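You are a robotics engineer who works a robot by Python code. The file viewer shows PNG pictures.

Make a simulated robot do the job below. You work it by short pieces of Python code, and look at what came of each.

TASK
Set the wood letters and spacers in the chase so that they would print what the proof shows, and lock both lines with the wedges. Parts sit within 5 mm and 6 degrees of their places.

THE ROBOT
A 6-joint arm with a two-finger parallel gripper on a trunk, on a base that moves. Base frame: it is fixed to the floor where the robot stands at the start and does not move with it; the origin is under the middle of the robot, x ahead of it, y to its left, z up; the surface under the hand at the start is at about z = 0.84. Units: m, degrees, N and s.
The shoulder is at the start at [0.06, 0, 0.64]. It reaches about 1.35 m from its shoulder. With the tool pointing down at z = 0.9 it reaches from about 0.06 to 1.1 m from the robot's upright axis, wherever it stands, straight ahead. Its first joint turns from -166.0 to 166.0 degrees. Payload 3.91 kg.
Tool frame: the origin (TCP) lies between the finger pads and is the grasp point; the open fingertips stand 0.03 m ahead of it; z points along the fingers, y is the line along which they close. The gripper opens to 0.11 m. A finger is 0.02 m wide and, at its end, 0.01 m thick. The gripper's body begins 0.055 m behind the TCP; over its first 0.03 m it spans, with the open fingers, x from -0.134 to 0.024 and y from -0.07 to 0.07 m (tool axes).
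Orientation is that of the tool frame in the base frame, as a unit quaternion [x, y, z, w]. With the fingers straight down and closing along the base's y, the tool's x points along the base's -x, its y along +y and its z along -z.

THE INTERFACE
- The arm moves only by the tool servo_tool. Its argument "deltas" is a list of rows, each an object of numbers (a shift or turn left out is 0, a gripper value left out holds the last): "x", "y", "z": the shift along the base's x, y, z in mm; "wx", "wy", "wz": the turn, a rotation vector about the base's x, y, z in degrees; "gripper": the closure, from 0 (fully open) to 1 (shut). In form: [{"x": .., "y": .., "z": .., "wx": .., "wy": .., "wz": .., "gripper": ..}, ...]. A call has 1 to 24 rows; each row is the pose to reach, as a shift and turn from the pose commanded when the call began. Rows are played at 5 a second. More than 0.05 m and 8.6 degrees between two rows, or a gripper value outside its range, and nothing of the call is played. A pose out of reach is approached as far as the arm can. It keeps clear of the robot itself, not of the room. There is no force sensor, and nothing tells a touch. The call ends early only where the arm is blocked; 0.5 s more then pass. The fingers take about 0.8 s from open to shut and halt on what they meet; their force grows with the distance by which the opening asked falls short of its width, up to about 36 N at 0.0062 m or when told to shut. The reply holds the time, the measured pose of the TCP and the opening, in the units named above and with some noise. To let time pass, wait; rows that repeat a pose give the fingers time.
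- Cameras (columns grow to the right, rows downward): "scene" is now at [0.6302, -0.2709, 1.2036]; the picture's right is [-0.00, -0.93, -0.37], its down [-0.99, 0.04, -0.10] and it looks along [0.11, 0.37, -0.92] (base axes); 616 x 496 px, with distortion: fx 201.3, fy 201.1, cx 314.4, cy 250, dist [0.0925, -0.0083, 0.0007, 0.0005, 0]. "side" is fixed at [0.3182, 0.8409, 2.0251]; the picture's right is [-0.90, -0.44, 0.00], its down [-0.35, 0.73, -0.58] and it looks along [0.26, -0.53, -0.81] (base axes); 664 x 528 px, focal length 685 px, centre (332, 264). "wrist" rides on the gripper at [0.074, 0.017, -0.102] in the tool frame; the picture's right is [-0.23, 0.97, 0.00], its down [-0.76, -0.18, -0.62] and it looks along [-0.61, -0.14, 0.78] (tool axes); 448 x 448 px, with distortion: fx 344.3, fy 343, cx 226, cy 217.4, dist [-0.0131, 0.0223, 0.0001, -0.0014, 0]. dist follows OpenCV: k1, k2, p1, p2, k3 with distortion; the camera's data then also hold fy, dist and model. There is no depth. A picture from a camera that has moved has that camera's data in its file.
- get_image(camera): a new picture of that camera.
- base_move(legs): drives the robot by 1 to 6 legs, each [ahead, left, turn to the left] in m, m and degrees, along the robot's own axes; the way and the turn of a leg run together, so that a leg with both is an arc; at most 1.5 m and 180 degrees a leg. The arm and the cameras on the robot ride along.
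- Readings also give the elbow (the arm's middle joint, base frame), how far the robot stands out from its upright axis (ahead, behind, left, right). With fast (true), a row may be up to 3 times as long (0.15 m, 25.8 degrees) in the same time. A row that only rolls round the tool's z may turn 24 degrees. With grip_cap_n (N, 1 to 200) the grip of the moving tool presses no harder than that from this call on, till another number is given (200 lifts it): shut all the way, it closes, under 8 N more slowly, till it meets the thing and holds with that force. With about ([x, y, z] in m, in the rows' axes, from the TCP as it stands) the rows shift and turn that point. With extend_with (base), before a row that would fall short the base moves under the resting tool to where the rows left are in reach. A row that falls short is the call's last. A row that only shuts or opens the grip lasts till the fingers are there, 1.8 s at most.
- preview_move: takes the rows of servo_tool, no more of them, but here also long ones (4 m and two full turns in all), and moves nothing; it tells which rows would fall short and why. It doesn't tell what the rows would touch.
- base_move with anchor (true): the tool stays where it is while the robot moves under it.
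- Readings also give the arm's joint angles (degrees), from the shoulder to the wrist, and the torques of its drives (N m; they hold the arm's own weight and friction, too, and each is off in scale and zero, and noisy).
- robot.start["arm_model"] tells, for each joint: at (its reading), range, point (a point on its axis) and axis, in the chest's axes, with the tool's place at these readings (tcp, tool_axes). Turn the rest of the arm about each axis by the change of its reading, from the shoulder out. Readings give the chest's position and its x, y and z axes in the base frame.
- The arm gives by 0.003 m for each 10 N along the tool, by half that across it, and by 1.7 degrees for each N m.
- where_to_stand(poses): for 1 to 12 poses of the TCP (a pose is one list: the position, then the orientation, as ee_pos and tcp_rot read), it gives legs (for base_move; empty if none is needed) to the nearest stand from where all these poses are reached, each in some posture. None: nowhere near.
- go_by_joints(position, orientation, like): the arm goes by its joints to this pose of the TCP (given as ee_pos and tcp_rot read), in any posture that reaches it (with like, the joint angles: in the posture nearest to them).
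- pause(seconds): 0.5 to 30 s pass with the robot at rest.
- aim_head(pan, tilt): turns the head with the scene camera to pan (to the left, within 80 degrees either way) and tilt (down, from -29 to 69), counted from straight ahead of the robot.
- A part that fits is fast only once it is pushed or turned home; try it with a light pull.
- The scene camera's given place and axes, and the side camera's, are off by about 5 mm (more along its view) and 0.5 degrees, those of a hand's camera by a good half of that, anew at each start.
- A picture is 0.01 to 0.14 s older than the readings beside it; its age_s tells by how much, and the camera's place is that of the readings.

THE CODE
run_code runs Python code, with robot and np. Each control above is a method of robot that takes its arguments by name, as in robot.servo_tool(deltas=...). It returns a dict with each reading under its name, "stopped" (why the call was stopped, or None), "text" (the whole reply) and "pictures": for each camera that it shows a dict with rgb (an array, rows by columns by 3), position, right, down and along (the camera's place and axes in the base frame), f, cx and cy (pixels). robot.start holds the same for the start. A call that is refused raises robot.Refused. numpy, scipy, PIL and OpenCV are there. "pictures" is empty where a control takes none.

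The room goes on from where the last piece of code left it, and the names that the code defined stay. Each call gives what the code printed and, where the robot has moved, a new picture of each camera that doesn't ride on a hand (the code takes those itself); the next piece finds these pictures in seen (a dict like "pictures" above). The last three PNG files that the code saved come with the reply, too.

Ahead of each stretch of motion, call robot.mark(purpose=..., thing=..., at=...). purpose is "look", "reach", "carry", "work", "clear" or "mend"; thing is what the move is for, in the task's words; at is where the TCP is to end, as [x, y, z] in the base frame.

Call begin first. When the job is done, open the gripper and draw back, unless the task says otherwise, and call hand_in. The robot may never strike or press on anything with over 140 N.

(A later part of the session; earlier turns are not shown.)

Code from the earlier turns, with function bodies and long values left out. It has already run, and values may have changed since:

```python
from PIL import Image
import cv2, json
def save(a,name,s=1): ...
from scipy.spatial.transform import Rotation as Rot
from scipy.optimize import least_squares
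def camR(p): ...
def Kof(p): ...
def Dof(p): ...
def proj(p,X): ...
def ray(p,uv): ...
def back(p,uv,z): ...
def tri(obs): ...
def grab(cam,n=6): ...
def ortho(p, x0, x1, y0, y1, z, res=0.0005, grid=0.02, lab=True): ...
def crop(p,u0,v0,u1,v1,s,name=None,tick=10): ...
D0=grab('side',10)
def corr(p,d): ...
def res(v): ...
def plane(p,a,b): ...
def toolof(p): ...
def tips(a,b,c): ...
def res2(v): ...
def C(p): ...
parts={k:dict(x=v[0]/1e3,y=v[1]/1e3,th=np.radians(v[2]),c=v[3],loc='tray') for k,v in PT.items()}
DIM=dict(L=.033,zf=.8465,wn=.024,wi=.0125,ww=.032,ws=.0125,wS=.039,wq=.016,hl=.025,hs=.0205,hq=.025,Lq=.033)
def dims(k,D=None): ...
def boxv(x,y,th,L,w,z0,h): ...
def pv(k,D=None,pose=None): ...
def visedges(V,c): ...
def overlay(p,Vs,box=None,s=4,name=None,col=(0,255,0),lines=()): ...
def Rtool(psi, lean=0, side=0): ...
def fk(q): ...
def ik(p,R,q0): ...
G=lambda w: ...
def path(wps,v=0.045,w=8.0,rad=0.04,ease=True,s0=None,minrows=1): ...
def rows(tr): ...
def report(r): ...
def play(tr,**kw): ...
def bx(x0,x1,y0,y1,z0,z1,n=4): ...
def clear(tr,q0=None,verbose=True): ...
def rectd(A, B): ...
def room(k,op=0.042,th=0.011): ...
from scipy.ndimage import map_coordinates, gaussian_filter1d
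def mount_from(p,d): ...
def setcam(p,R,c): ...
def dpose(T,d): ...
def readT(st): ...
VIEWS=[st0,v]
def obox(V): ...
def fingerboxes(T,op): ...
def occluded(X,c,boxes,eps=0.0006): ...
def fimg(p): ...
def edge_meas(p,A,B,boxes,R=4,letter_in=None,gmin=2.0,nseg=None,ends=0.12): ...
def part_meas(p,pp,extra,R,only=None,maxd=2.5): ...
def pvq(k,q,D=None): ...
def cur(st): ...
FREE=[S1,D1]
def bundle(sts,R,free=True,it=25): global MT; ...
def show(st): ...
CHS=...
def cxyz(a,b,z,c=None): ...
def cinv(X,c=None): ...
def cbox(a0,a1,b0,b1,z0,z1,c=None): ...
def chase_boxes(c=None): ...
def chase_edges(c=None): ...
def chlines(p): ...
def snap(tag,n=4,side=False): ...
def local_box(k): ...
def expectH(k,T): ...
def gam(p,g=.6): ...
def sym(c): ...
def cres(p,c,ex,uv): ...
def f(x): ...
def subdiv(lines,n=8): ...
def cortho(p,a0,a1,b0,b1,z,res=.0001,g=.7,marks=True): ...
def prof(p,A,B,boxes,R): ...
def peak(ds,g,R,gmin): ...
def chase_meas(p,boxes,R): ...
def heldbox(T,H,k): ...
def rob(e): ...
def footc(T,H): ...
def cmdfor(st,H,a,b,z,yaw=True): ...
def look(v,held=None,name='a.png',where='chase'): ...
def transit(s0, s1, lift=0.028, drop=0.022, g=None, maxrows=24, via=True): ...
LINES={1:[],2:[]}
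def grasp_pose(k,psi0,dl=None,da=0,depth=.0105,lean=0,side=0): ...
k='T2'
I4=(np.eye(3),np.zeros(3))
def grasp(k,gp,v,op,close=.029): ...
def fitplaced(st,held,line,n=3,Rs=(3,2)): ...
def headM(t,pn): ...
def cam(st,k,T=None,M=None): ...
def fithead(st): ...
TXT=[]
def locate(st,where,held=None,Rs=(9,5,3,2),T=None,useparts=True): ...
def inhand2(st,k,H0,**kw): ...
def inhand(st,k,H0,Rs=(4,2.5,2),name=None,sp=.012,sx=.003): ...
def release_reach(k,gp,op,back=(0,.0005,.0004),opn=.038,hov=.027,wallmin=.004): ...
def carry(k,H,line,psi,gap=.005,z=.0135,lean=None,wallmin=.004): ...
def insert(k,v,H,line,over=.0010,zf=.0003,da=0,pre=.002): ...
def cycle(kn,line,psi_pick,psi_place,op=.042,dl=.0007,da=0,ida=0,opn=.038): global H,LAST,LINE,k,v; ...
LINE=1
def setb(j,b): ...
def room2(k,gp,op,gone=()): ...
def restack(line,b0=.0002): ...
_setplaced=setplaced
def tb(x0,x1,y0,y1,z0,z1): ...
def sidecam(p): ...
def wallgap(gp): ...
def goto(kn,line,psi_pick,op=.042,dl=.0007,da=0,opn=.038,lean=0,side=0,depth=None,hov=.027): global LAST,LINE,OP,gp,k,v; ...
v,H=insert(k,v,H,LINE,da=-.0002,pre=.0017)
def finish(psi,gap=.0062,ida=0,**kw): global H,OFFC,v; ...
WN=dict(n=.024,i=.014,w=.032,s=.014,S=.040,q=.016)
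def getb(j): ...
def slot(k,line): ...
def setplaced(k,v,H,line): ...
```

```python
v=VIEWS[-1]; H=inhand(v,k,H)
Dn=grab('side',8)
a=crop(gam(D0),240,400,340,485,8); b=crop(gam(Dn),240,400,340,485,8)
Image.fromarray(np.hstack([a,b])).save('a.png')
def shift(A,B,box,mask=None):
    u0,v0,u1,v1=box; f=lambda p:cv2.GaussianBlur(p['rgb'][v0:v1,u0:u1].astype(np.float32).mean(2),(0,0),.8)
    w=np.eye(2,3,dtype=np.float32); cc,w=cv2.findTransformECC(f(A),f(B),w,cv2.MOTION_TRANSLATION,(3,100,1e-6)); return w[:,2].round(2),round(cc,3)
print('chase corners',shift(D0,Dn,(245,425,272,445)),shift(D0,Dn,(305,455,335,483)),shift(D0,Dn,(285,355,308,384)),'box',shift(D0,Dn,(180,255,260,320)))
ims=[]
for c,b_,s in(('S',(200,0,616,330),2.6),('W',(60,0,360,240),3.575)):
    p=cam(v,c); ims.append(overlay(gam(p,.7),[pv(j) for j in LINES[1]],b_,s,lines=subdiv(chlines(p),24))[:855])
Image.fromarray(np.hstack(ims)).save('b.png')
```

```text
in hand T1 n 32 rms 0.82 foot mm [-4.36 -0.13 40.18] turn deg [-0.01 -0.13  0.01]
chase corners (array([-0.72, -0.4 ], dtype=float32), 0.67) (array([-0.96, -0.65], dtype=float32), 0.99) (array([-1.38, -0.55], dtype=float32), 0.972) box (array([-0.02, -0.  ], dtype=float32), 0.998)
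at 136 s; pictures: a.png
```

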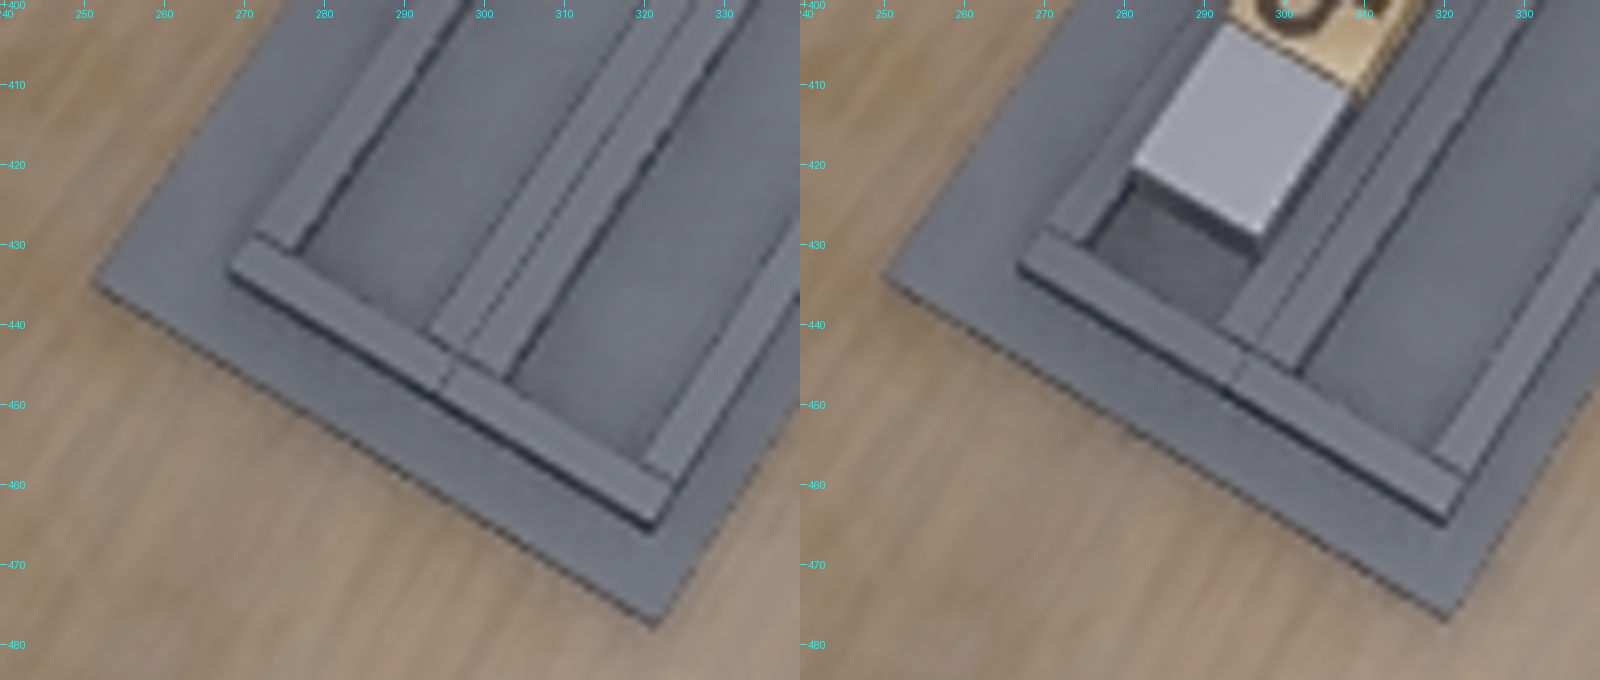

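```python
def movechase(dx,dy,dth=0):
    old=dict(CHS); F={j:(cinv([q['x'],q['y'],0]),q['th']-CHS['th']) for j,q in parts.items() if q['loc']=='chase'}
    CHS['x']+=dx; CHS['y']+=dy; CHS['th']+=dth
    for j,(f_,t) in F.items():
        X=cxyz(f_[0],f_[1],0); parts[j].update(x=X[0],y=X[1],th=CHS['th']+t)
for uv,d in(((320,470),(-.96,-.65)),((297,370),(-1.38,-.55))):
    print(np.diff(back(FREE[1],[uv,np.add(uv,d)],.85),axis=0)*1e3)
movechase(.003,-.0003,np.radians(.15))
OFFC=np.array([-3.,-.5,1.5])/1e3
T=locate(v,'chase',(k,H),T=(Rtool(*v['cmd'][3:6]),v['cmd'][:3]+OFFC)); footc(T,H)
p=cam(v,'S'); overlay(gam(p,.7),[pv(j) for j in LINES[1]],(200,0,616,330),3,'a.png',lines=subdiv(chlines(p),24))
p=cam(v,'W'); overlay(p,[pv(j) for j in LINES[1]],(60,0,360,240),4,'b.png',lines=subdiv(chlines(p),24));
```

```text
[[ 1.9967 -0.2967  0.    ]]
[[2.8767 0.1143 0.    ]]
located n {'S': 37, 'W': 11} rms 0.51 sd mm [0.17 0.15 0.24] | hover chase T1 vis [0.5149 0.2298 0.9013] vis-cmd [-3.2 -0.3  1.9] vis-ee [-0.7 -0.9  0.3] rot-cmd [ 0.29  0.23 -0.1 ]
foot a,b,z [-30.95  18.96  14.28] turn [ 0.39  0.26 -0.26]
at 136 s; pictures: a.png, b.png
```

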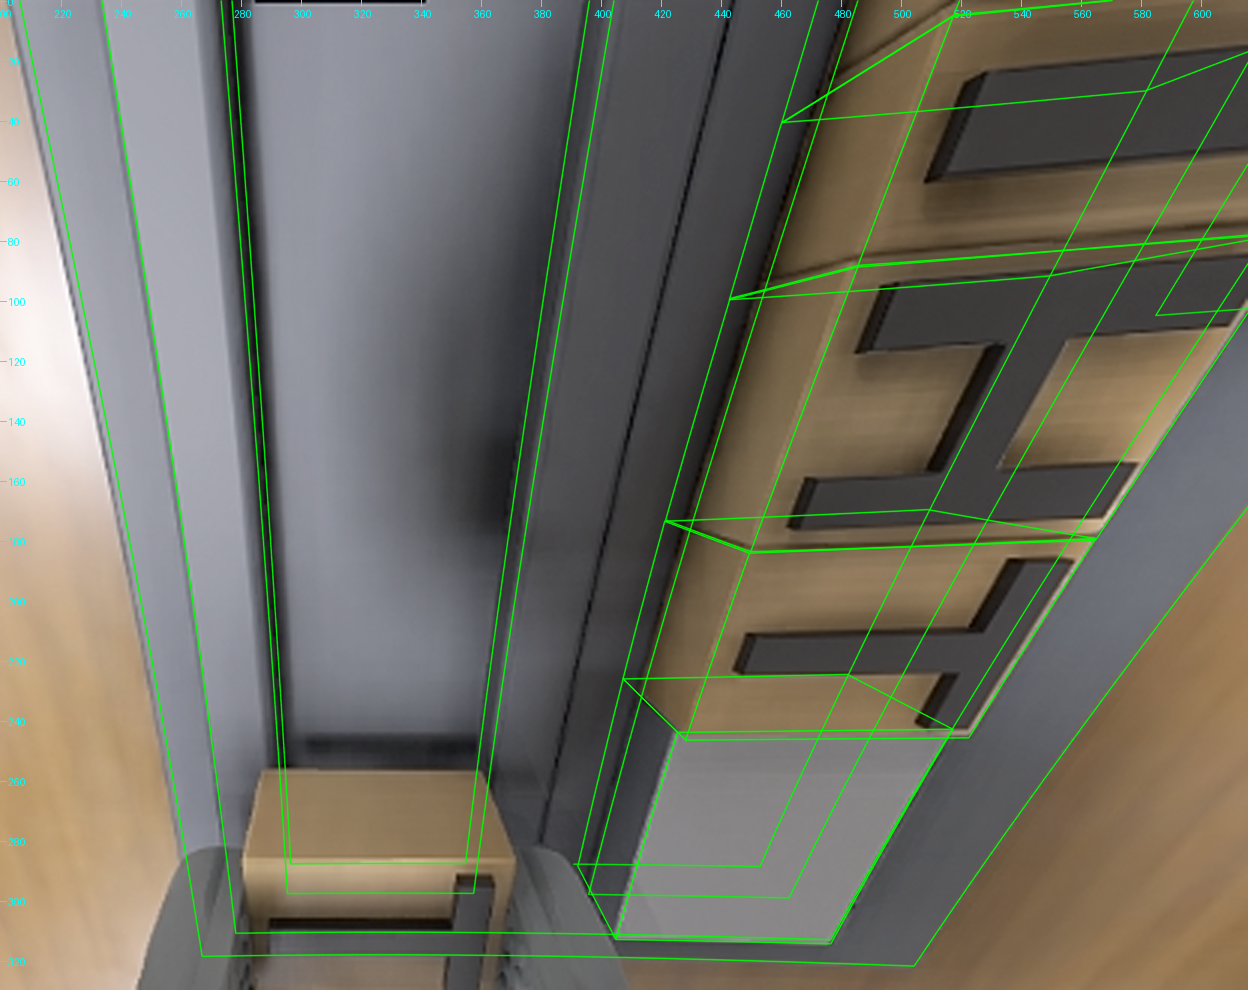

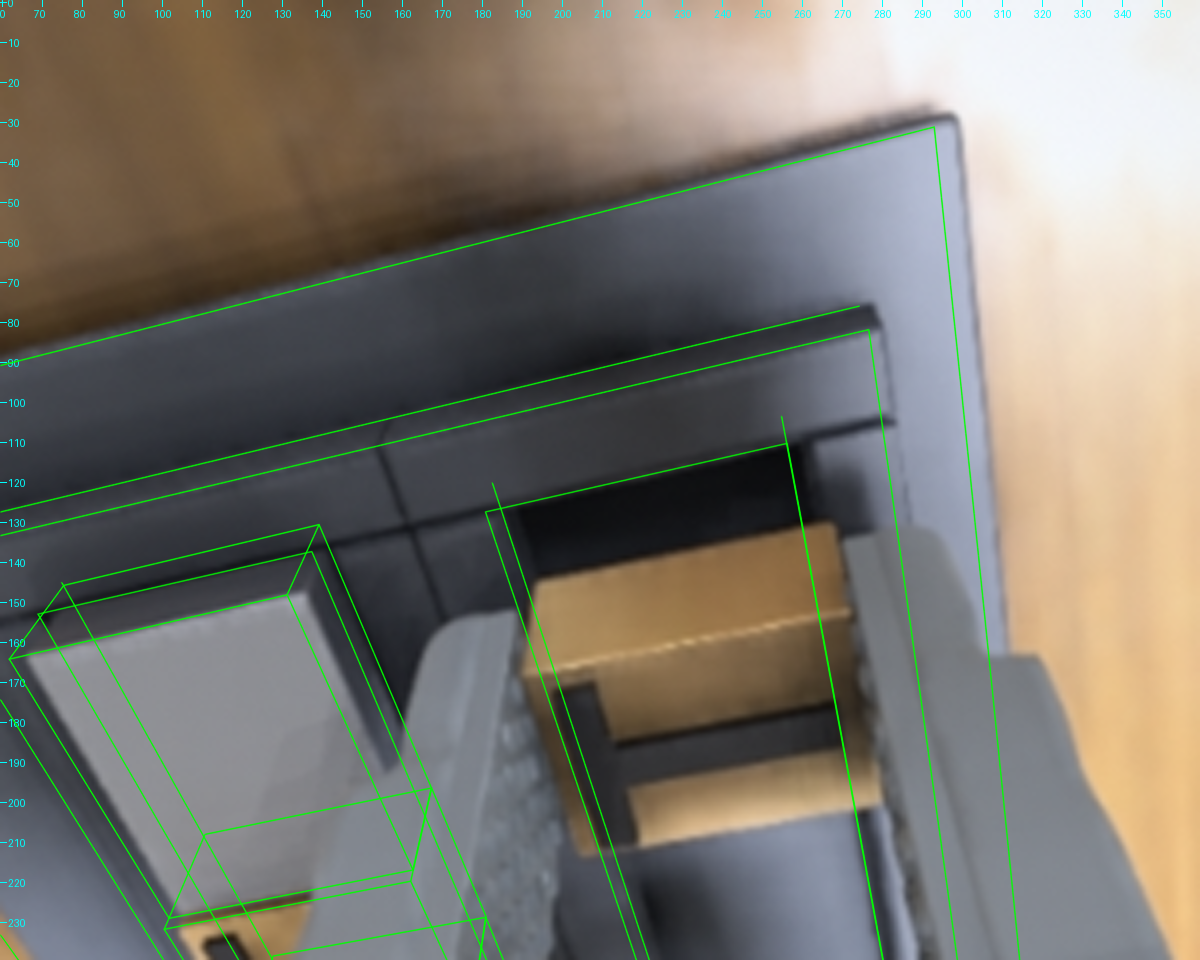

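```python
import inspect
def locate(st,where,held=None,Rs=(9,5,3,2),T=None,useparts=True,quiet=False,syaw=.6):
    if 'head' not in st: fithead(st)
    Q=readT(st); T=T or Q; pp={k:q for k,q in parts.items() if q['loc']==where}
    if where=='tray': Rs=(6,3,2); syaw=.15
    for R in Rs:
        ex=fingerboxes(T,st['open']+.002)
        if held: hb=heldbox(T,held[1],held[0]); ex=ex+[(hb[0],hb[1],hb[2]+.001)]
        M=[]
        for c in'SW':
            p=cam(st,c,T); cb=[obox(V) for V in chase_boxes()] if where=='chase' else []
            if useparts:
                for k,sg,uv,n,w in part_meas(p,pp,ex+cb,min(R,5),maxd=.3):
                    if where=='chase' and (sg[2]<.6 or R>6): continue
                    V=pv(k); X=V[2]+(sg[0]+1)/2*(V[1]-V[2])+(sg[1]+1)/2*(V[3]-V[2])+sg[2]*(V[6]-V[2]); M.append((c,X,uv,n,w*(.5 if where=='chase' else 1)))
            if where=='chase':
                bs=[(lambda b:(b[0]+[0,0,.0008],b[1],b[2]+[.0003,.0003,.0008]))(obox(pv(k))) for k in pp]
                M+=[(c,)+m for m in chase_meas(p,ex+bs,R)]
                for A,B,sgn in TXT:
                    o=prof(p,cxyz(*A),cxyz(*B),ex+bs,R)
                    if o is None: continue
                    ds,pr,X,n=o; sg=np.sign((proj(p,X+(cxyz(*sgn,0)-cxyz(0,0,0))*1e-3)-proj(p,X))@n)
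                    d=peak(ds,np.maximum(0,sg*gaussian_filter1d(pr.mean(1),2,order=1)*4),R,6)
                    if d is not None: M.append((c,X,proj(p,X)+d*n,n,1.))
        A={c:[np.array([m[j] for m in M if m[0]==c]) for j in(1,2,3,4)] for c in'SW' if any(m[0]==c for m in M)}
        def err(x,c): X,uv,n,w=A[c]; return ((proj(cam(st,c,dpose(Q,x)),X)-uv)*n).sum(1)
        def f(x):
            return np.concatenate([x/np.r_[np.radians([.2,.2,syaw]),[.0025,.0025,.0015]]]+[rob(err(x,c)/(.6 if R<4 else 1.2 if R<6 else 3))*A[c][3] for c in A])
        o=least_squares(f,np.r_[Rot.from_matrix(T[0]@Q[0].T).as_rotvec(),T[1]-Q[1]],x_scale=[.005]*3+[.001]*3); T=dpose(Q,o.x)
    st['T']=T; sd=np.sqrt(np.diag(np.linalg.inv(o.jac.T@o.jac))); st['inl']={c:(int((abs(err(o.x,c))<1).sum()),len(A[c][0])) for c in A}
    if not quiet: print('located',st['inl'],'sd mm',np.round(sd[3:]*1e3,2),end=' | '); show(st)
    return T
for dx in(-.002,0,.002):
    T=locate(v,'chase',(k,H),T=(Rtool(*v['cmd'][3:6]),v['cmd'][:3]+OFFC+[dx,0,0])); footc(T,H)
p=cam(v,'S'); overlay(gam(p,.7),[pv(j) for j in LINES[1]],(200,0,616,330),3,'a.png',lines=subdiv(chlines(p),24))
p=cam(v,'W'); overlay(p,[pv(j) for j in LINES[1]],(60,0,360,240),4,'b.png',lines=subdiv(chlines(p),24));
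```

```text
located {'S': (24, 37), 'W': (9, 18)} sd mm [0.27 0.22 0.28] | hover chase T1 vis [0.5156 0.2308 0.9002] vis-cmd [-2.5  0.7  0.8] vis-ee [ 0.   0.1 -0.8] rot-cmd [0.22 0.05 0.11]
foot a,b,z [-30.21  20.    13.12] turn [ 0.35  0.08 -0.06]
located {'S': (24, 37), 'W': (9, 18)} sd mm [0.27 0.22 0.28] | hover chase T1 vis [0.5156 0.2308 0.9002] vis-cmd [-2.5  0.7  0.8] vis-ee [ 0.   0.1 -0.8] rot-cmd [0.22 0.05 0.11]
foot a,b,z [-30.21  20.    13.12] turn [ 0.35  0.08 -0.06]
located {'S': (24, 37), 'W': (9, 18)} sd mm [0.26 0.22 0.28] | hover chase T1 vis [0.5156 0.2308 0.9002] vis-cmd [-2.5  0.7  0.8] vis-ee [ 0.   0.1 -0.8] rot-cmd [0.22 0.05 0.11]
foot a,b,z [-30.21  20.    13.12] turn [ 0.35  0.08 -0.06]
at 136 s; pictures: a.png, b.png
```

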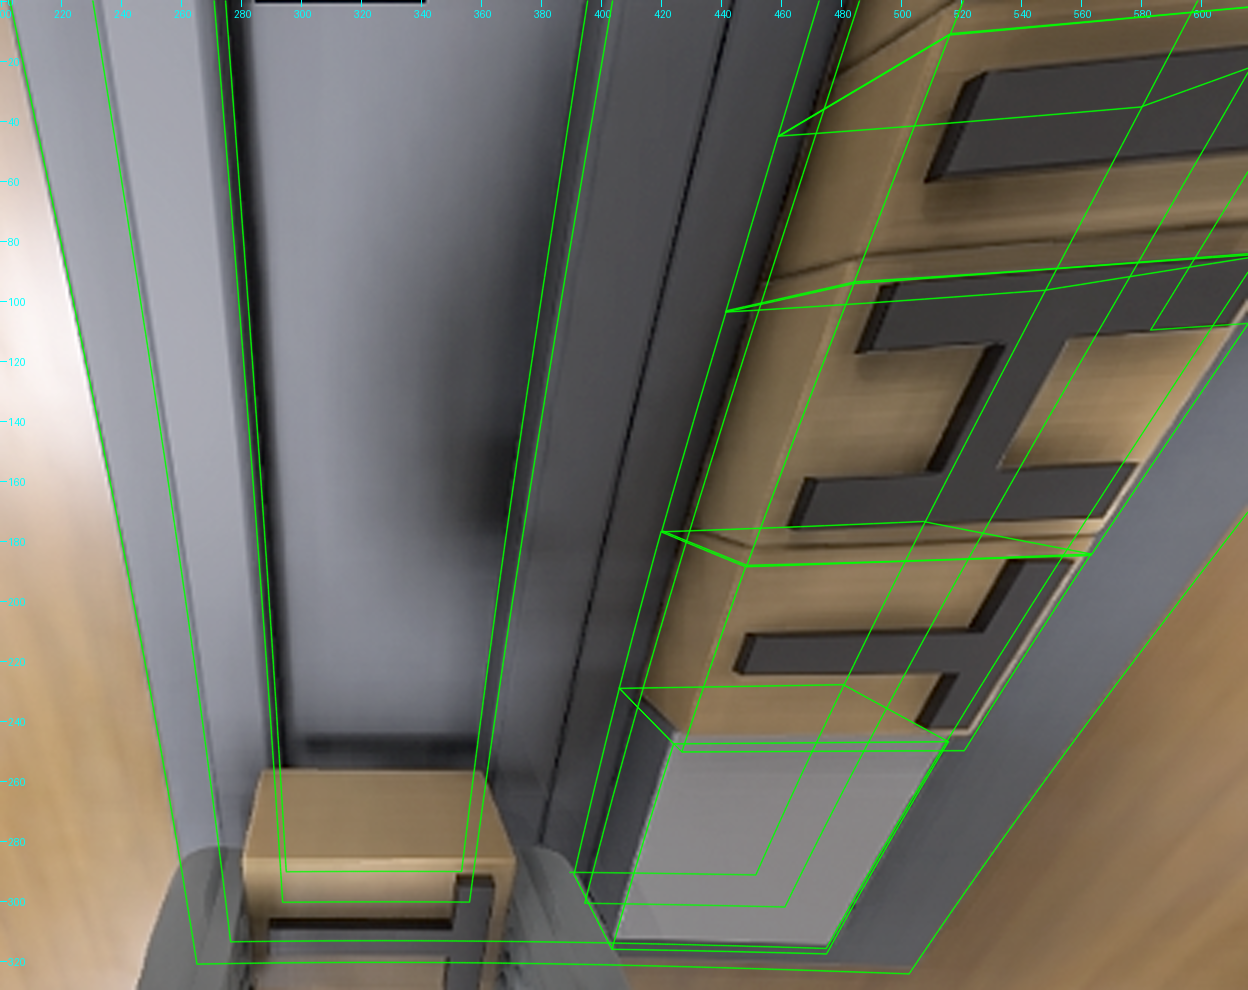

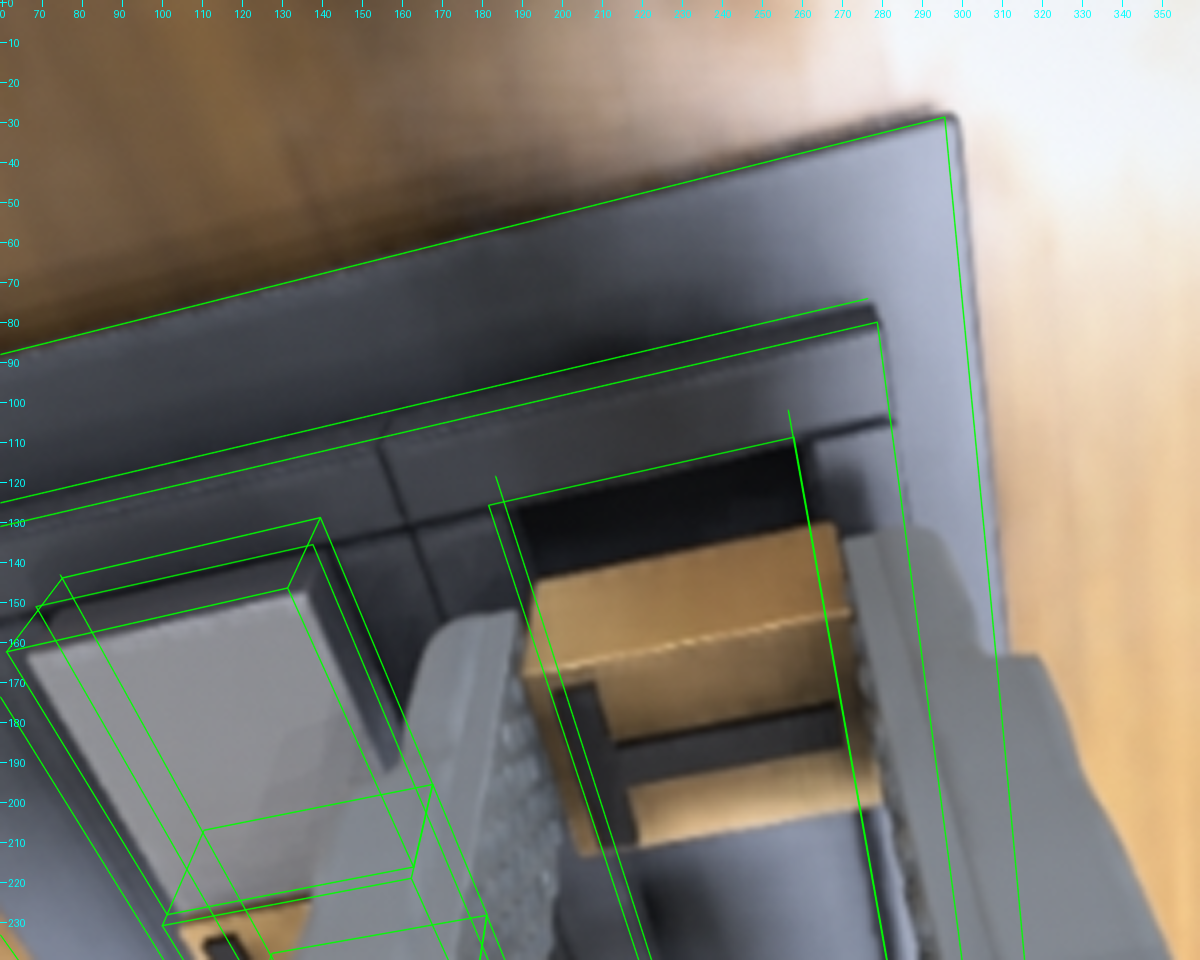

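```python
for st in VIEWS[-14:]: print(st['tag'],np.degrees(st['head']).round(2),np.degrees(Rot.from_matrix(toolof(st['W'])[0].T@toolof(st['S'])[0]).as_rotvec()).round(2),st['r']['head pan, tilt'])
print(fithead(v))
def flines(st):
    o=st['open']/2; out=[]
    for s in(1,-1): out+=[(np.array([-.0098,s*o,.03]),np.array([-.0098,s*(o+.006),.03])),(np.array([-.0095,s*(o+.0101),.024]),np.array([-.0095,s*(o+.0101),.008])),(np.array([.0098,s*o,.03]),np.array([.0098,s*(o+.006),.03])),(np.array([-.0098,s*o,.03]),np.array([-.0098,s*o,0])),(np.array([.0098,s*o,.03]),np.array([.0098,s*o,0]))]
    return out
ims=[]
for st in (VIEWS[-2],v):
    ims.append(np.hstack([overlay(gam(cam(st,'S',I4)),[],(225,270,425,370),4,lines=flines(st)),overlay(cam(st,'W',I4),[],(130,110,330,210),4,lines=flines(st))]))
Image.fromarray(np.vstack(ims)).save('a.png')
```

```text
grip U [ 0.07 -0.18] [-0.07 -0.02  0.12] [0.0, 30.0]
hover chase U [ 0.17 -0.03] [ 0.12 -0.    0.11] [0.0, 30.0]
home U [ 0.13 -0.02] [ 0.13 -0.06  0.14] [0.0, 30.0]
hover P [0.07 0.03] [ 0.14 -0.07  0.19] [0.0, 30.0]
grip P [ 0.07 -0.27] [ 0.08 -0.04 -0.05] [0.0, 30.0]
hover chase P [-0.01 -0.05] [ 0.11 -0.01  0.07] [0.0, 30.0]
home P [-0.01  0.12] [ 0.07 -0.06  0.09] [0.0, 30.0]
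hover w1 [-0.02  0.12] [0.09 0.01 0.07] [0.0, 30.0]
grip w1 [-0.03  0.12] [ 0.08 -0.11  0.02] [0.0, 30.0]
hover chase w1 [0.   0.21] [ 0.07 -0.05  0.11] [0.0, 30.0]
home w1 [-0.02  0.21] [ 0.13 -0.01 -0.08] [0.0, 30.0]
hover T1 [0.06 0.05] [ 0.15 -0.07  0.19] [0.0, 30.0]
grip T1 [ 0.04 -0.24] [0.07 0.03 0.23] [0.0, 30.0]
hover chase T1 [0.09 0.23] [0.1  0.03 0.15] [0.0, 30.0]
(array([0.09, 0.23]), np.float64(0.16), 8, np.float64(0.62))
at 136 s; pictures: a.png
```

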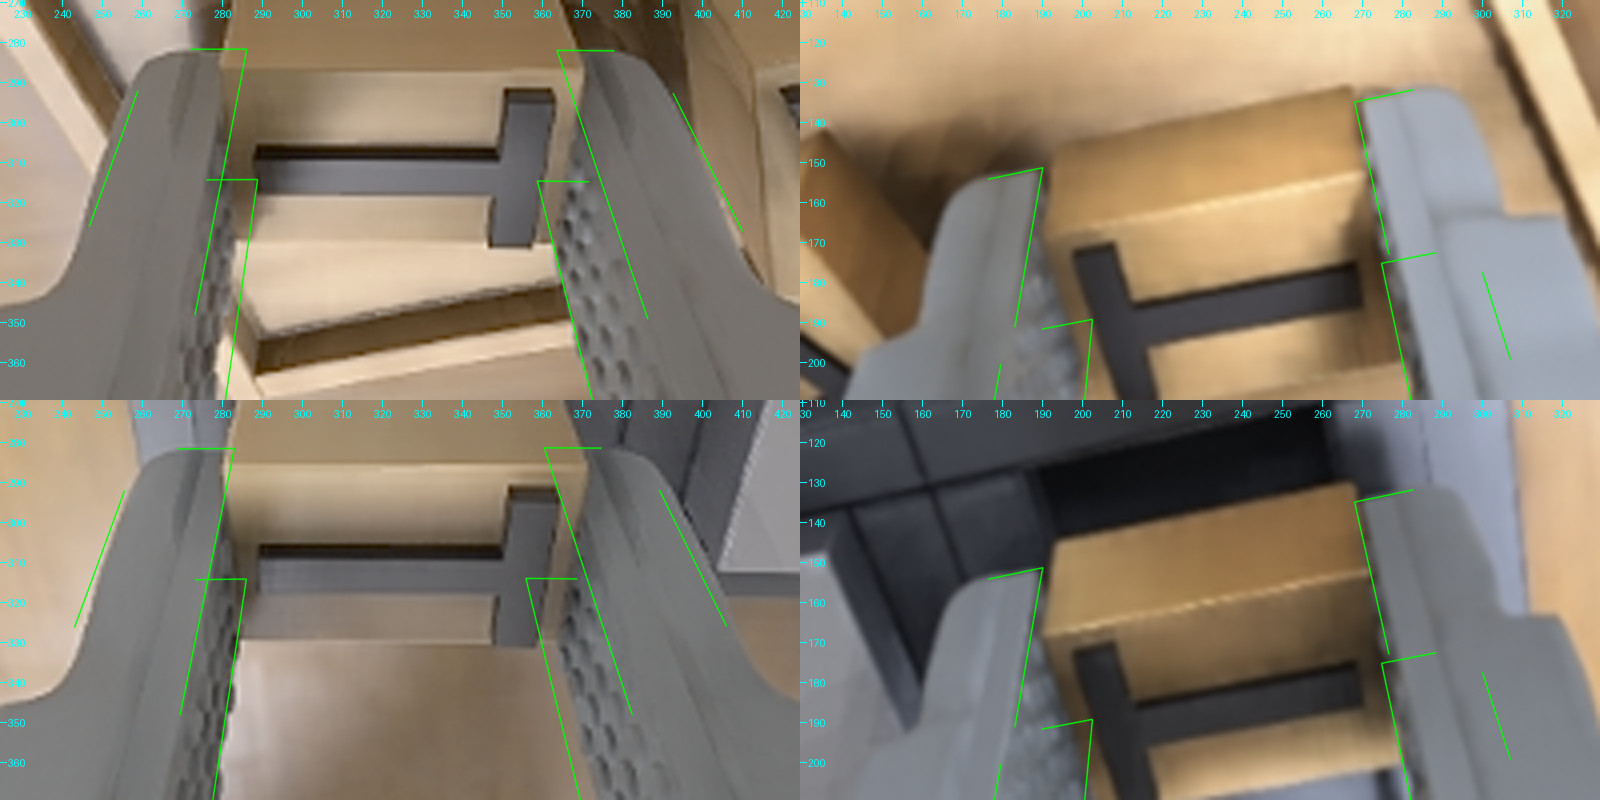

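```python
def fithead(st):
    x=np.array([.0008,-.001,.0008]); x0=x.copy()
    def E(dop):
        o=st['open']/2+dop; out=[]
        for s in(1,-1):
            out+=[(np.array([-.0095,s*(o+.0012),.02995]),np.array([-.0095,s*(o+.0052),.02995])),(np.array([-.0095,s*(o+.0093),.024]),np.array([-.0095,s*(o+.0093),.008])),(np.array([-.0095,s*(o+.0139),-.001]),np.array([-.0095,s*(o+.0139),-.008])),(np.array([-.0095,s*(o+.0109),.0019]),np.array([-.0095,s*(o+.0136),.0014]))]
        return out
    for R in(2.5,2):
        p=cam(st,'S',I4,headM(*x[:2])); M=[(i,)+m for i,(A,B) in enumerate(E(x[2])) for m in edge_meas(p,A,B,[],R,gmin=1.2)]
        def f(y):
            p=cam(st,'S',I4,headM(*y[:2])); e=E(y[2])
            return np.r_[[rob((proj(p,e[i][0]+t*(e[i][1]-e[i][0]))-uv)@n/.8)*max(w,.4) for i,t,uv,n,w in M],(y-x0)/[.002,.0006,.0003]]
        o=least_squares(f,x,x_scale=.001); x=o.x
    st['head']=x[:2]; return np.degrees(x[:2]).round(2),round(x[2]*1e3,2),len(M),np.sqrt(np.mean(o.fun**2)).round(2)
for st in VIEWS[-8:]: print(st['tag'],fithead(st))
H=inhand(v,k,H)
T=locate(v,'chase',(k,H),T=(Rtool(*v['cmd'][3:6]),v['cmd'][:3]+OFFC)); footc(T,H)
T=locate(v,'chase',(k,H),T=T,useparts=False); footc(T,H)
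p=cam(v,'S'); overlay(gam(p,.7),[pv(j) for j in LINES[1]],(200,0,616,330),3,'a.png',lines=subdiv(chlines(p),24))
p=cam(v,'W'); overlay(p,[pv(j) for j in LINES[1]],(60,0,360,240),4,'b.png',lines=subdiv(chlines(p),24));
```

```text
home P (array([-0.01, -0.05]), np.float64(0.87), 12, np.float64(0.41))
hover w1 (array([-0.01, -0.07]), np.float64(0.78), 12, np.float64(0.39))
grip w1 (array([-0.02, -0.08]), np.float64(0.95), 12, np.float64(0.49))
hover chase w1 (array([-0.  , -0.06]), np.float64(0.88), 12, np.float64(0.46))
home w1 (array([-0.01, -0.05]), np.float64(0.89), 12, np.float64(0.46))
hover T1 (array([ 0.02, -0.03]), np.float64(0.88), 12, np.float64(0.53))
grip T1 (array([ 0.02, -0.04]), np.float64(0.96), 12, np.float64(0.52))
hover chase T1 (array([ 0.06, -0.08]), np.float64(1.04), 12, np.float64(0.56))
in hand T1 n 25 rms 0.46 foot mm [-4.4  -0.03 40.01] turn deg [0.  0.5 0. ]
located {'S': (23, 38), 'W': (18, 25)} sd mm [0.23 0.23 0.26] | hover chase T1 vis [0.5168 0.2303 0.9004] vis-cmd [-1.3  0.2  1.1] vis-ee [ 1.2 -0.4 -0.6] rot-cmd [ 0.21 -0.02  0.36]
foot a,b,z [-29.06  19.66  13.56] turn [-0.28  0.    0.21]
located {'S': (10, 13), 'W': (4, 18)} sd mm [0.29 0.21 0.33] | hover chase T1 vis [0.5165 0.2304 0.8998] vis-cmd [-1.7  0.3  0.5] vis-ee [ 0.9 -0.3 -1.2] rot-cmd [ 0.22  0.06 -0.1 ]
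foot a,b,z [-29.44  19.7   12.97] turn [-0.28  0.08 -0.25]
at 136 s; pictures: a.png, b.png
```

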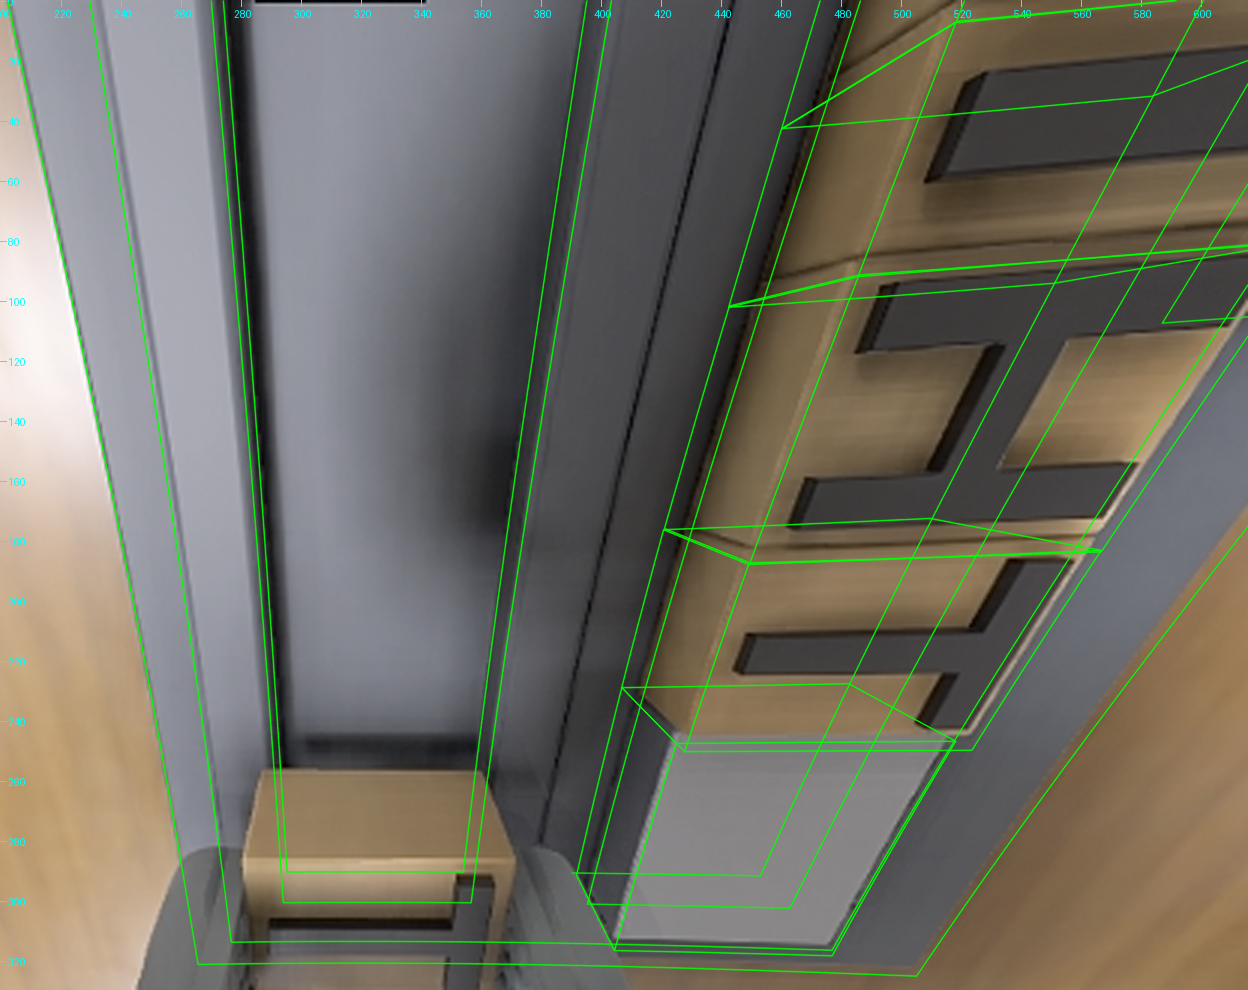

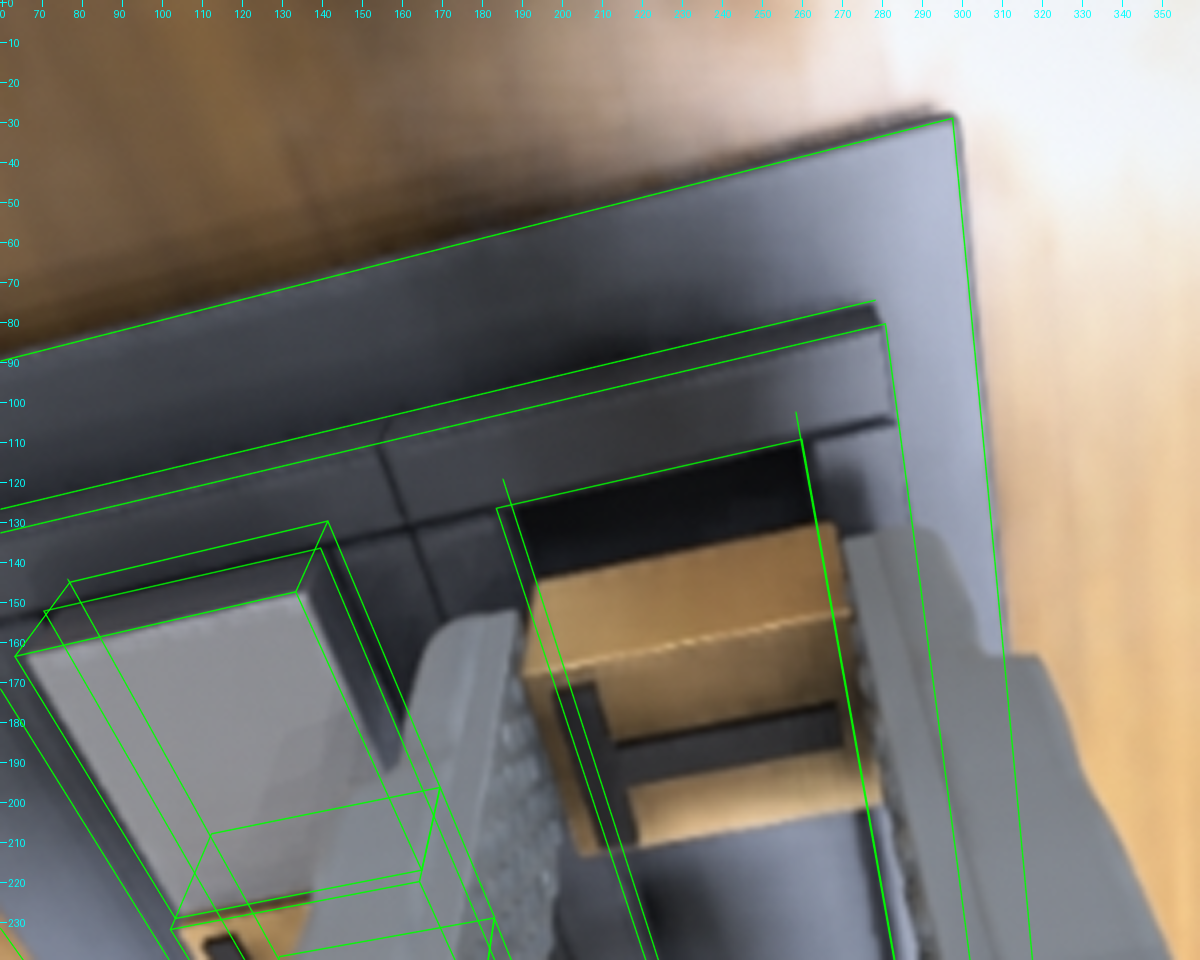

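```python
def chase_meas(p,boxes,R):
    c=sym(CHS); M=[]; h=c['hr']-.0003; own=[obox(V) for V in chase_boxes()]; pc=cinv(p['position'])
    segs=[('v',(0,b,h),(0,b+.014,h)) for b in np.r_[np.arange(.002,c['cl']-.012,.014)]]+[('v',(0,-.0085,h),(0,-.0015,h)),('v',(0,c['cl']+.0015,h),(0,c['cl']+.0085,h))]
    for b in(0,c['cl']): segs+=[('v',(a0,b,h),(a0+.007,b,h)) for a0 in(-.054,-.0085,.0015,.047)]
    for a,sg in((c['pa0'],-1),(c['pa1'],1)):
        z=-.002 if sg*(pc[0]-a)>0 else 0; segs+=[('p',(a,b,z),(a,b+.02,z)) for b in np.arange(c['pb0']+.004,c['pb1']-.022,.021)]
    for b,sg in((c['pb0'],-1),(c['pb1'],1)):
        z=-.002 if sg*(pc[1]-b)>0 else 0; segs+=[('p',(a,b,z),(a+.015,b,z)) for a in np.arange(c['pa0']+.004,c['pa1']-.017,.0155)]
    for ty,A,B in segs:
        o=prof(p,cxyz(*A),cxyz(*B),boxes+(own if ty=='p' else own[-1:]),R)
        if o is None: continue
        ds,pr,X,n=o
        if ty=='v': d=peak(ds,gaussian_filter1d(pr.mean(1),3,order=2)*16,R,1.5)
        else: d=peak(ds,abs(gaussian_filter1d((pr[:,0]-pr[:,2])/pr.mean(1)*150,3,order=1))*4,R,4)
        if d is not None: M.append((X,proj(p,X)+d*n,n,1. if ty=='v' else .5))
    return M
_part_meas=part_meas
def part_meas(p,pp,extra,R,only=None,maxd=2.5):
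    M=_part_meas(p,pp,extra,R,only,maxd)
    if not any(q['loc']=='chase' for q in pp.values()): return M
    out=[]
    for m in M:
        k_,sg=m[0],m[1]; Ls=LINES[parts[k_]['line']]; i=Ls.index(k_)
        if abs(abs(sg[1])-1)<1e-6 and abs(sg[0])<.99:     # an edge across the line
            left=sg[1]*np.cos(parts[k_]['th']-CHS['th'])>0
            if (left and i<len(Ls)-1) or (not left and i>0): continue
        out.append(m)
    for ln,Ls in LINES.items():
        for j1,j2 in zip(Ls[:-1],Ls[1:]):
            if parts[j1]['c'] in'niw' and parts[j2]['c'] in'niw' and (only is None or j1 in only):
                V=pv(j1); sl=np.sign(np.cos(parts[j1]['th']-CHS['th'])); gap=(getb(j2)-getb(j1)-(dims(j1)[1]+dims(j2)[1])/2)
                f=lambda s:V[2]+(s[0]+1)/2*(V[1]-V[2])+(s[1]+1)/2*(V[3]-V[2])+s[2]*(V[6]-V[2])
                for a0,a1 in((-.96,-.84),(.84,.96)):
                    sA=np.array([a0,sl*(1+gap/dims(j1)[1]),.985]); sB=np.array([a1,sA[1],.985])
                    if np.linalg.norm(f(sA)-p['position'])>.16: continue
                    o=prof(p,f(sA),f(sB),extra,R)
                    if o is None: continue
                    ds,pr,X,n=o; d=peak(ds,gaussian_filter1d(pr.mean(1),3,order=2)*16,R,1.)
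                    if d is not None: out.append((j1,(sA+sB)/2,proj(p,X)+d*n,n,1.6))
    return out
for dd in([0,0,0],[.001,.001,-.001],[.001,-.001,.001]):
    T=locate(v,'chase',(k,H),T=(Rtool(*v['cmd'][3:6]),v['cmd'][:3]+[-.002,-.0005,.0015]+dd)); footc(T,H)
p=cam(v,'S'); overlay(gam(p,.7),[pv(j) for j in LINES[1]],(200,0,616,330),2.5,'a.png',lines=subdiv(chlines(p),24))
p=cam(v,'W'); overlay(p,[pv(j) for j in LINES[1]],(60,0,360,240),3.5,'b.png',lines=subdiv(chlines(p),24));
```

```text
located {'S': (26, 33), 'W': (14, 24)} sd mm [0.22 0.22 0.34] | hover chase T1 vis [0.5157 0.2295 0.9018] vis-cmd [-2.5 -0.6  2.4] vis-ee [ 0.1 -1.2  0.8] rot-cmd [ 0.24  0.14 -0.07]
foot a,b,z [-30.2   18.77  14.94] turn [-0.27  0.17 -0.22]
located {'S': (26, 33), 'W': (14, 24)} sd mm [0.22 0.22 0.34] | hover chase T1 vis [0.5157 0.2295 0.9018] vis-cmd [-2.5 -0.6  2.4] vis-ee [ 0.1 -1.2  0.8] rot-cmd [ 0.24  0.14 -0.07]
foot a,b,z [-30.2   18.77  14.94] turn [-0.27  0.17 -0.22]
located {'S': (26, 33), 'W': (14, 24)} sd mm [0.22 0.22 0.34] | hover chase T1 vis [0.5157 0.2295 0.9018] vis-cmd [-2.5 -0.6  2.4] vis-ee [ 0.1 -1.2  0.8] rot-cmd [ 0.24  0.14 -0.07]
foot a,b,z [-30.2   18.77  14.94] turn [-0.27  0.17 -0.22]
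at 136 s; pictures: a.png, b.png
```

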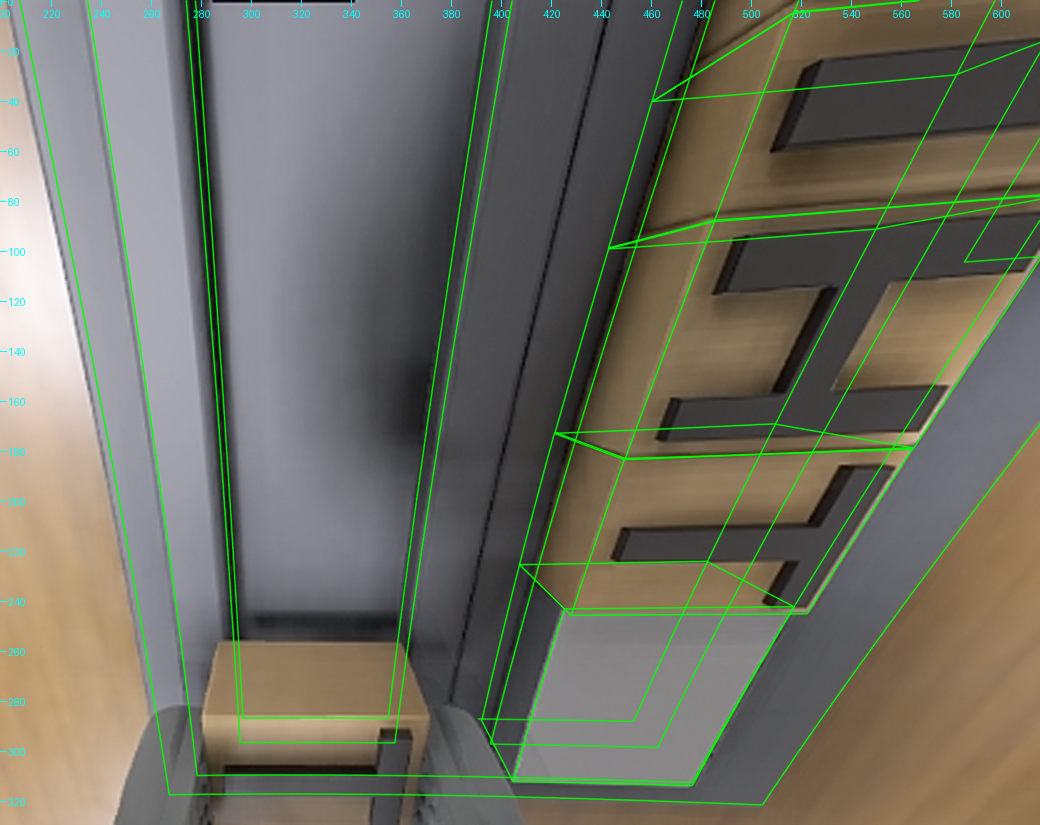

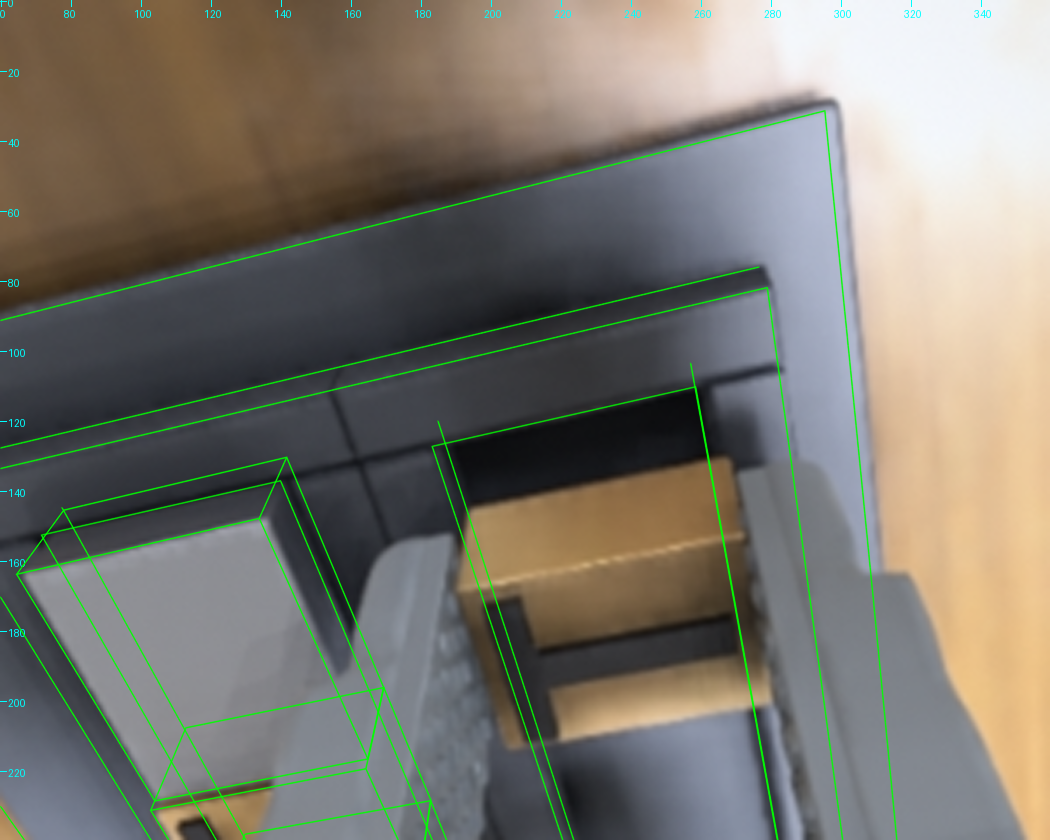

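```python
Image.fromarray(np.hstack([cortho(cam(v,'S'),-.07,.015,.075,.10,CHS['hr'],res=.00008),cortho(cam(v,'S'),-.07,.015,.035,.06,CHS['hr'],res=.00008),cortho(cam(v,'W'),-.07,.015,-.03,.015,CHS['hr'],res=.00008)])).save('a.png')
```

```text
at 136 s; pictures: a.png
```

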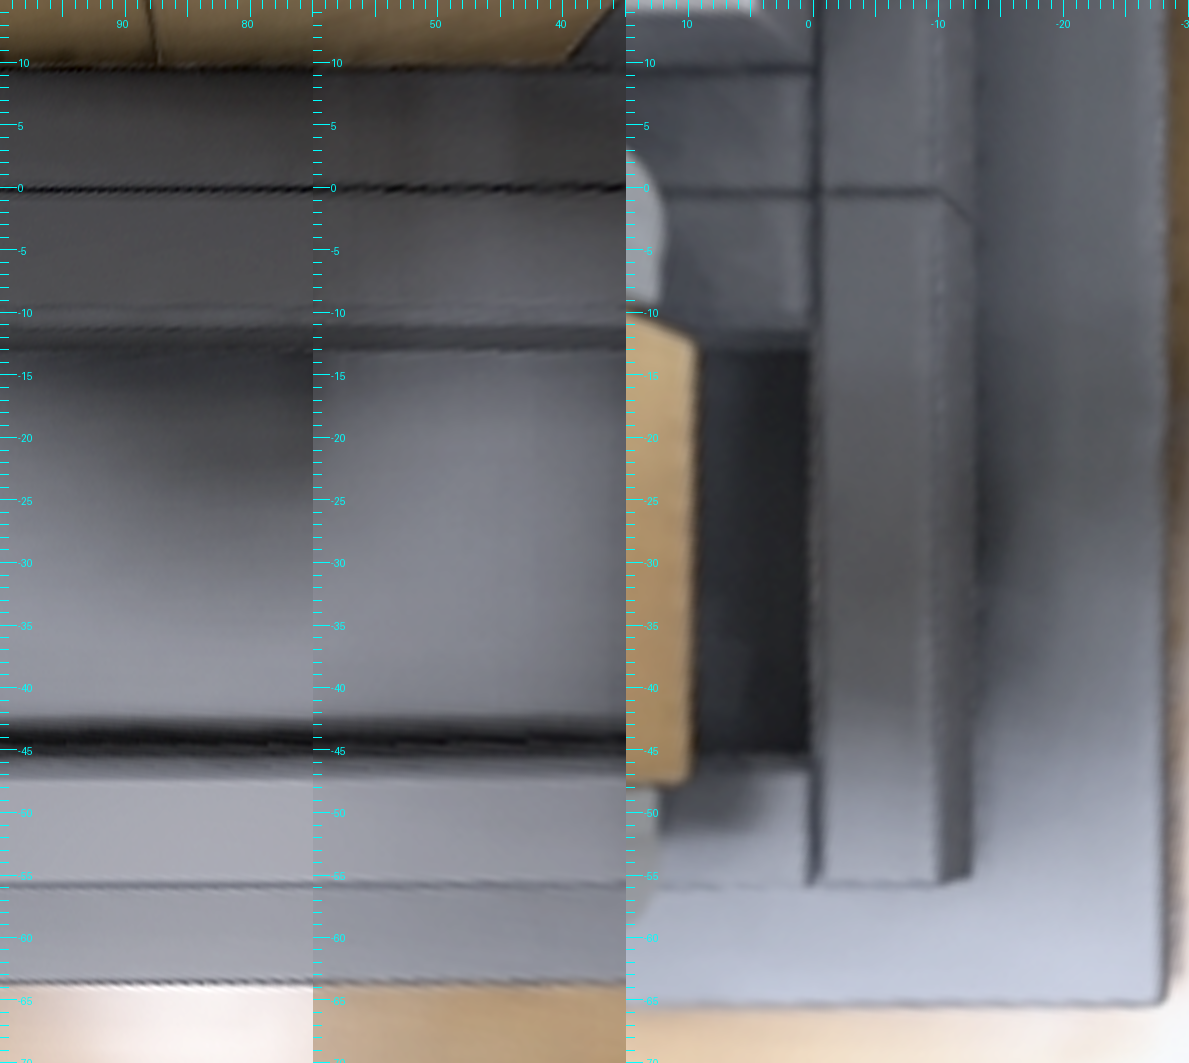

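```python
CHS.update(pitch=.0556,rw=.0106,pa0=-.0657)
T=locate(v,'chase',(k,H),T=v['T'],Rs=(3,2)); footc(T,H)
def insert(k,v,H,line,over=.0008,zf=.0005,da=0,pre=.002):
    a,b=slot(k,line); a+=da
    s1=cmdfor(v,H,a,b+pre+.001,.0105); s2=cmdfor(v,H,a,b+pre,.0017); s3=cmdfor(v,H,a,b-over,zf)
    tr=path([s1,s2],v=.006,rad=.002,ease=False)
    if abs(cinv(v['T'][1]+v['T'][0]@H[1])[0]-a)>.0012: tr=np.r_[[s1],path([s2],v=.006,ease=False,s0=s1)]
    tr=np.r_[tr,[(s2+s3)/2,s3]]
    off=v['T'][1]-v['cmd'][:3]; play(tr)
    v=snap('home '+k); H=inhand(v,k,H); T=locate(v,'chase',(k,H),T=(Rtool(*v['cmd'][3:6]),v['cmd'][:3]+off+[0,.0006,.0005]),Rs=(5,3,2)); F,w=footc(T,H); print('slot',np.round(np.array([a,b])*1e3,2))
    look(v,(k,H),'b.png'); return v,H
v,H=insert(k,v,H,LINE)
```

```text
located {'S': (25, 36), 'W': (14, 26)} sd mm [0.22 0.22 0.33] | hover chase T1 vis [0.5158 0.2296 0.9016] vis-cmd [-2.4 -0.5  2.2] vis-ee [ 0.2 -1.1  0.6] rot-cmd [ 0.2   0.09 -0.06]
foot a,b,z [-30.08  18.84  14.71] turn [-0.3   0.11 -0.22]
t 137.1 pos [0.5175, 0.2245, 0.8871] err mm [-2.2  2.3  1.9] rot err [0.25 0.23 0.2 ] open 0.033 stopped None q [-25.9, -6.9, 0.0, 116.4, 0.3, 70.3, -59.0] tq [1.87, -18.59, -1.11, -19.06, -0.54, 0.45, -0.06]
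in hand T1 n 22 rms 0.38 foot mm [-4.31 -0.02 39.78] turn deg [-0.    0.7   0.01]
located {'S': (23, 26), 'W': (8, 11)} sd mm [0.28 0.24 0.27] | home T1 vis [0.5172 0.2219 0.8873] vis-cmd [-2.5 -0.3  2.1] vis-ee [-0.3 -2.6  0.2] rot-cmd [0.31 0.03 0.56]
foot a,b,z [-27.93  11.29   0.61] turn [-0.4   0.06  0.63]
slot [-27.8   11.92]
at 137 s; pictures: scene, side, b.png
```

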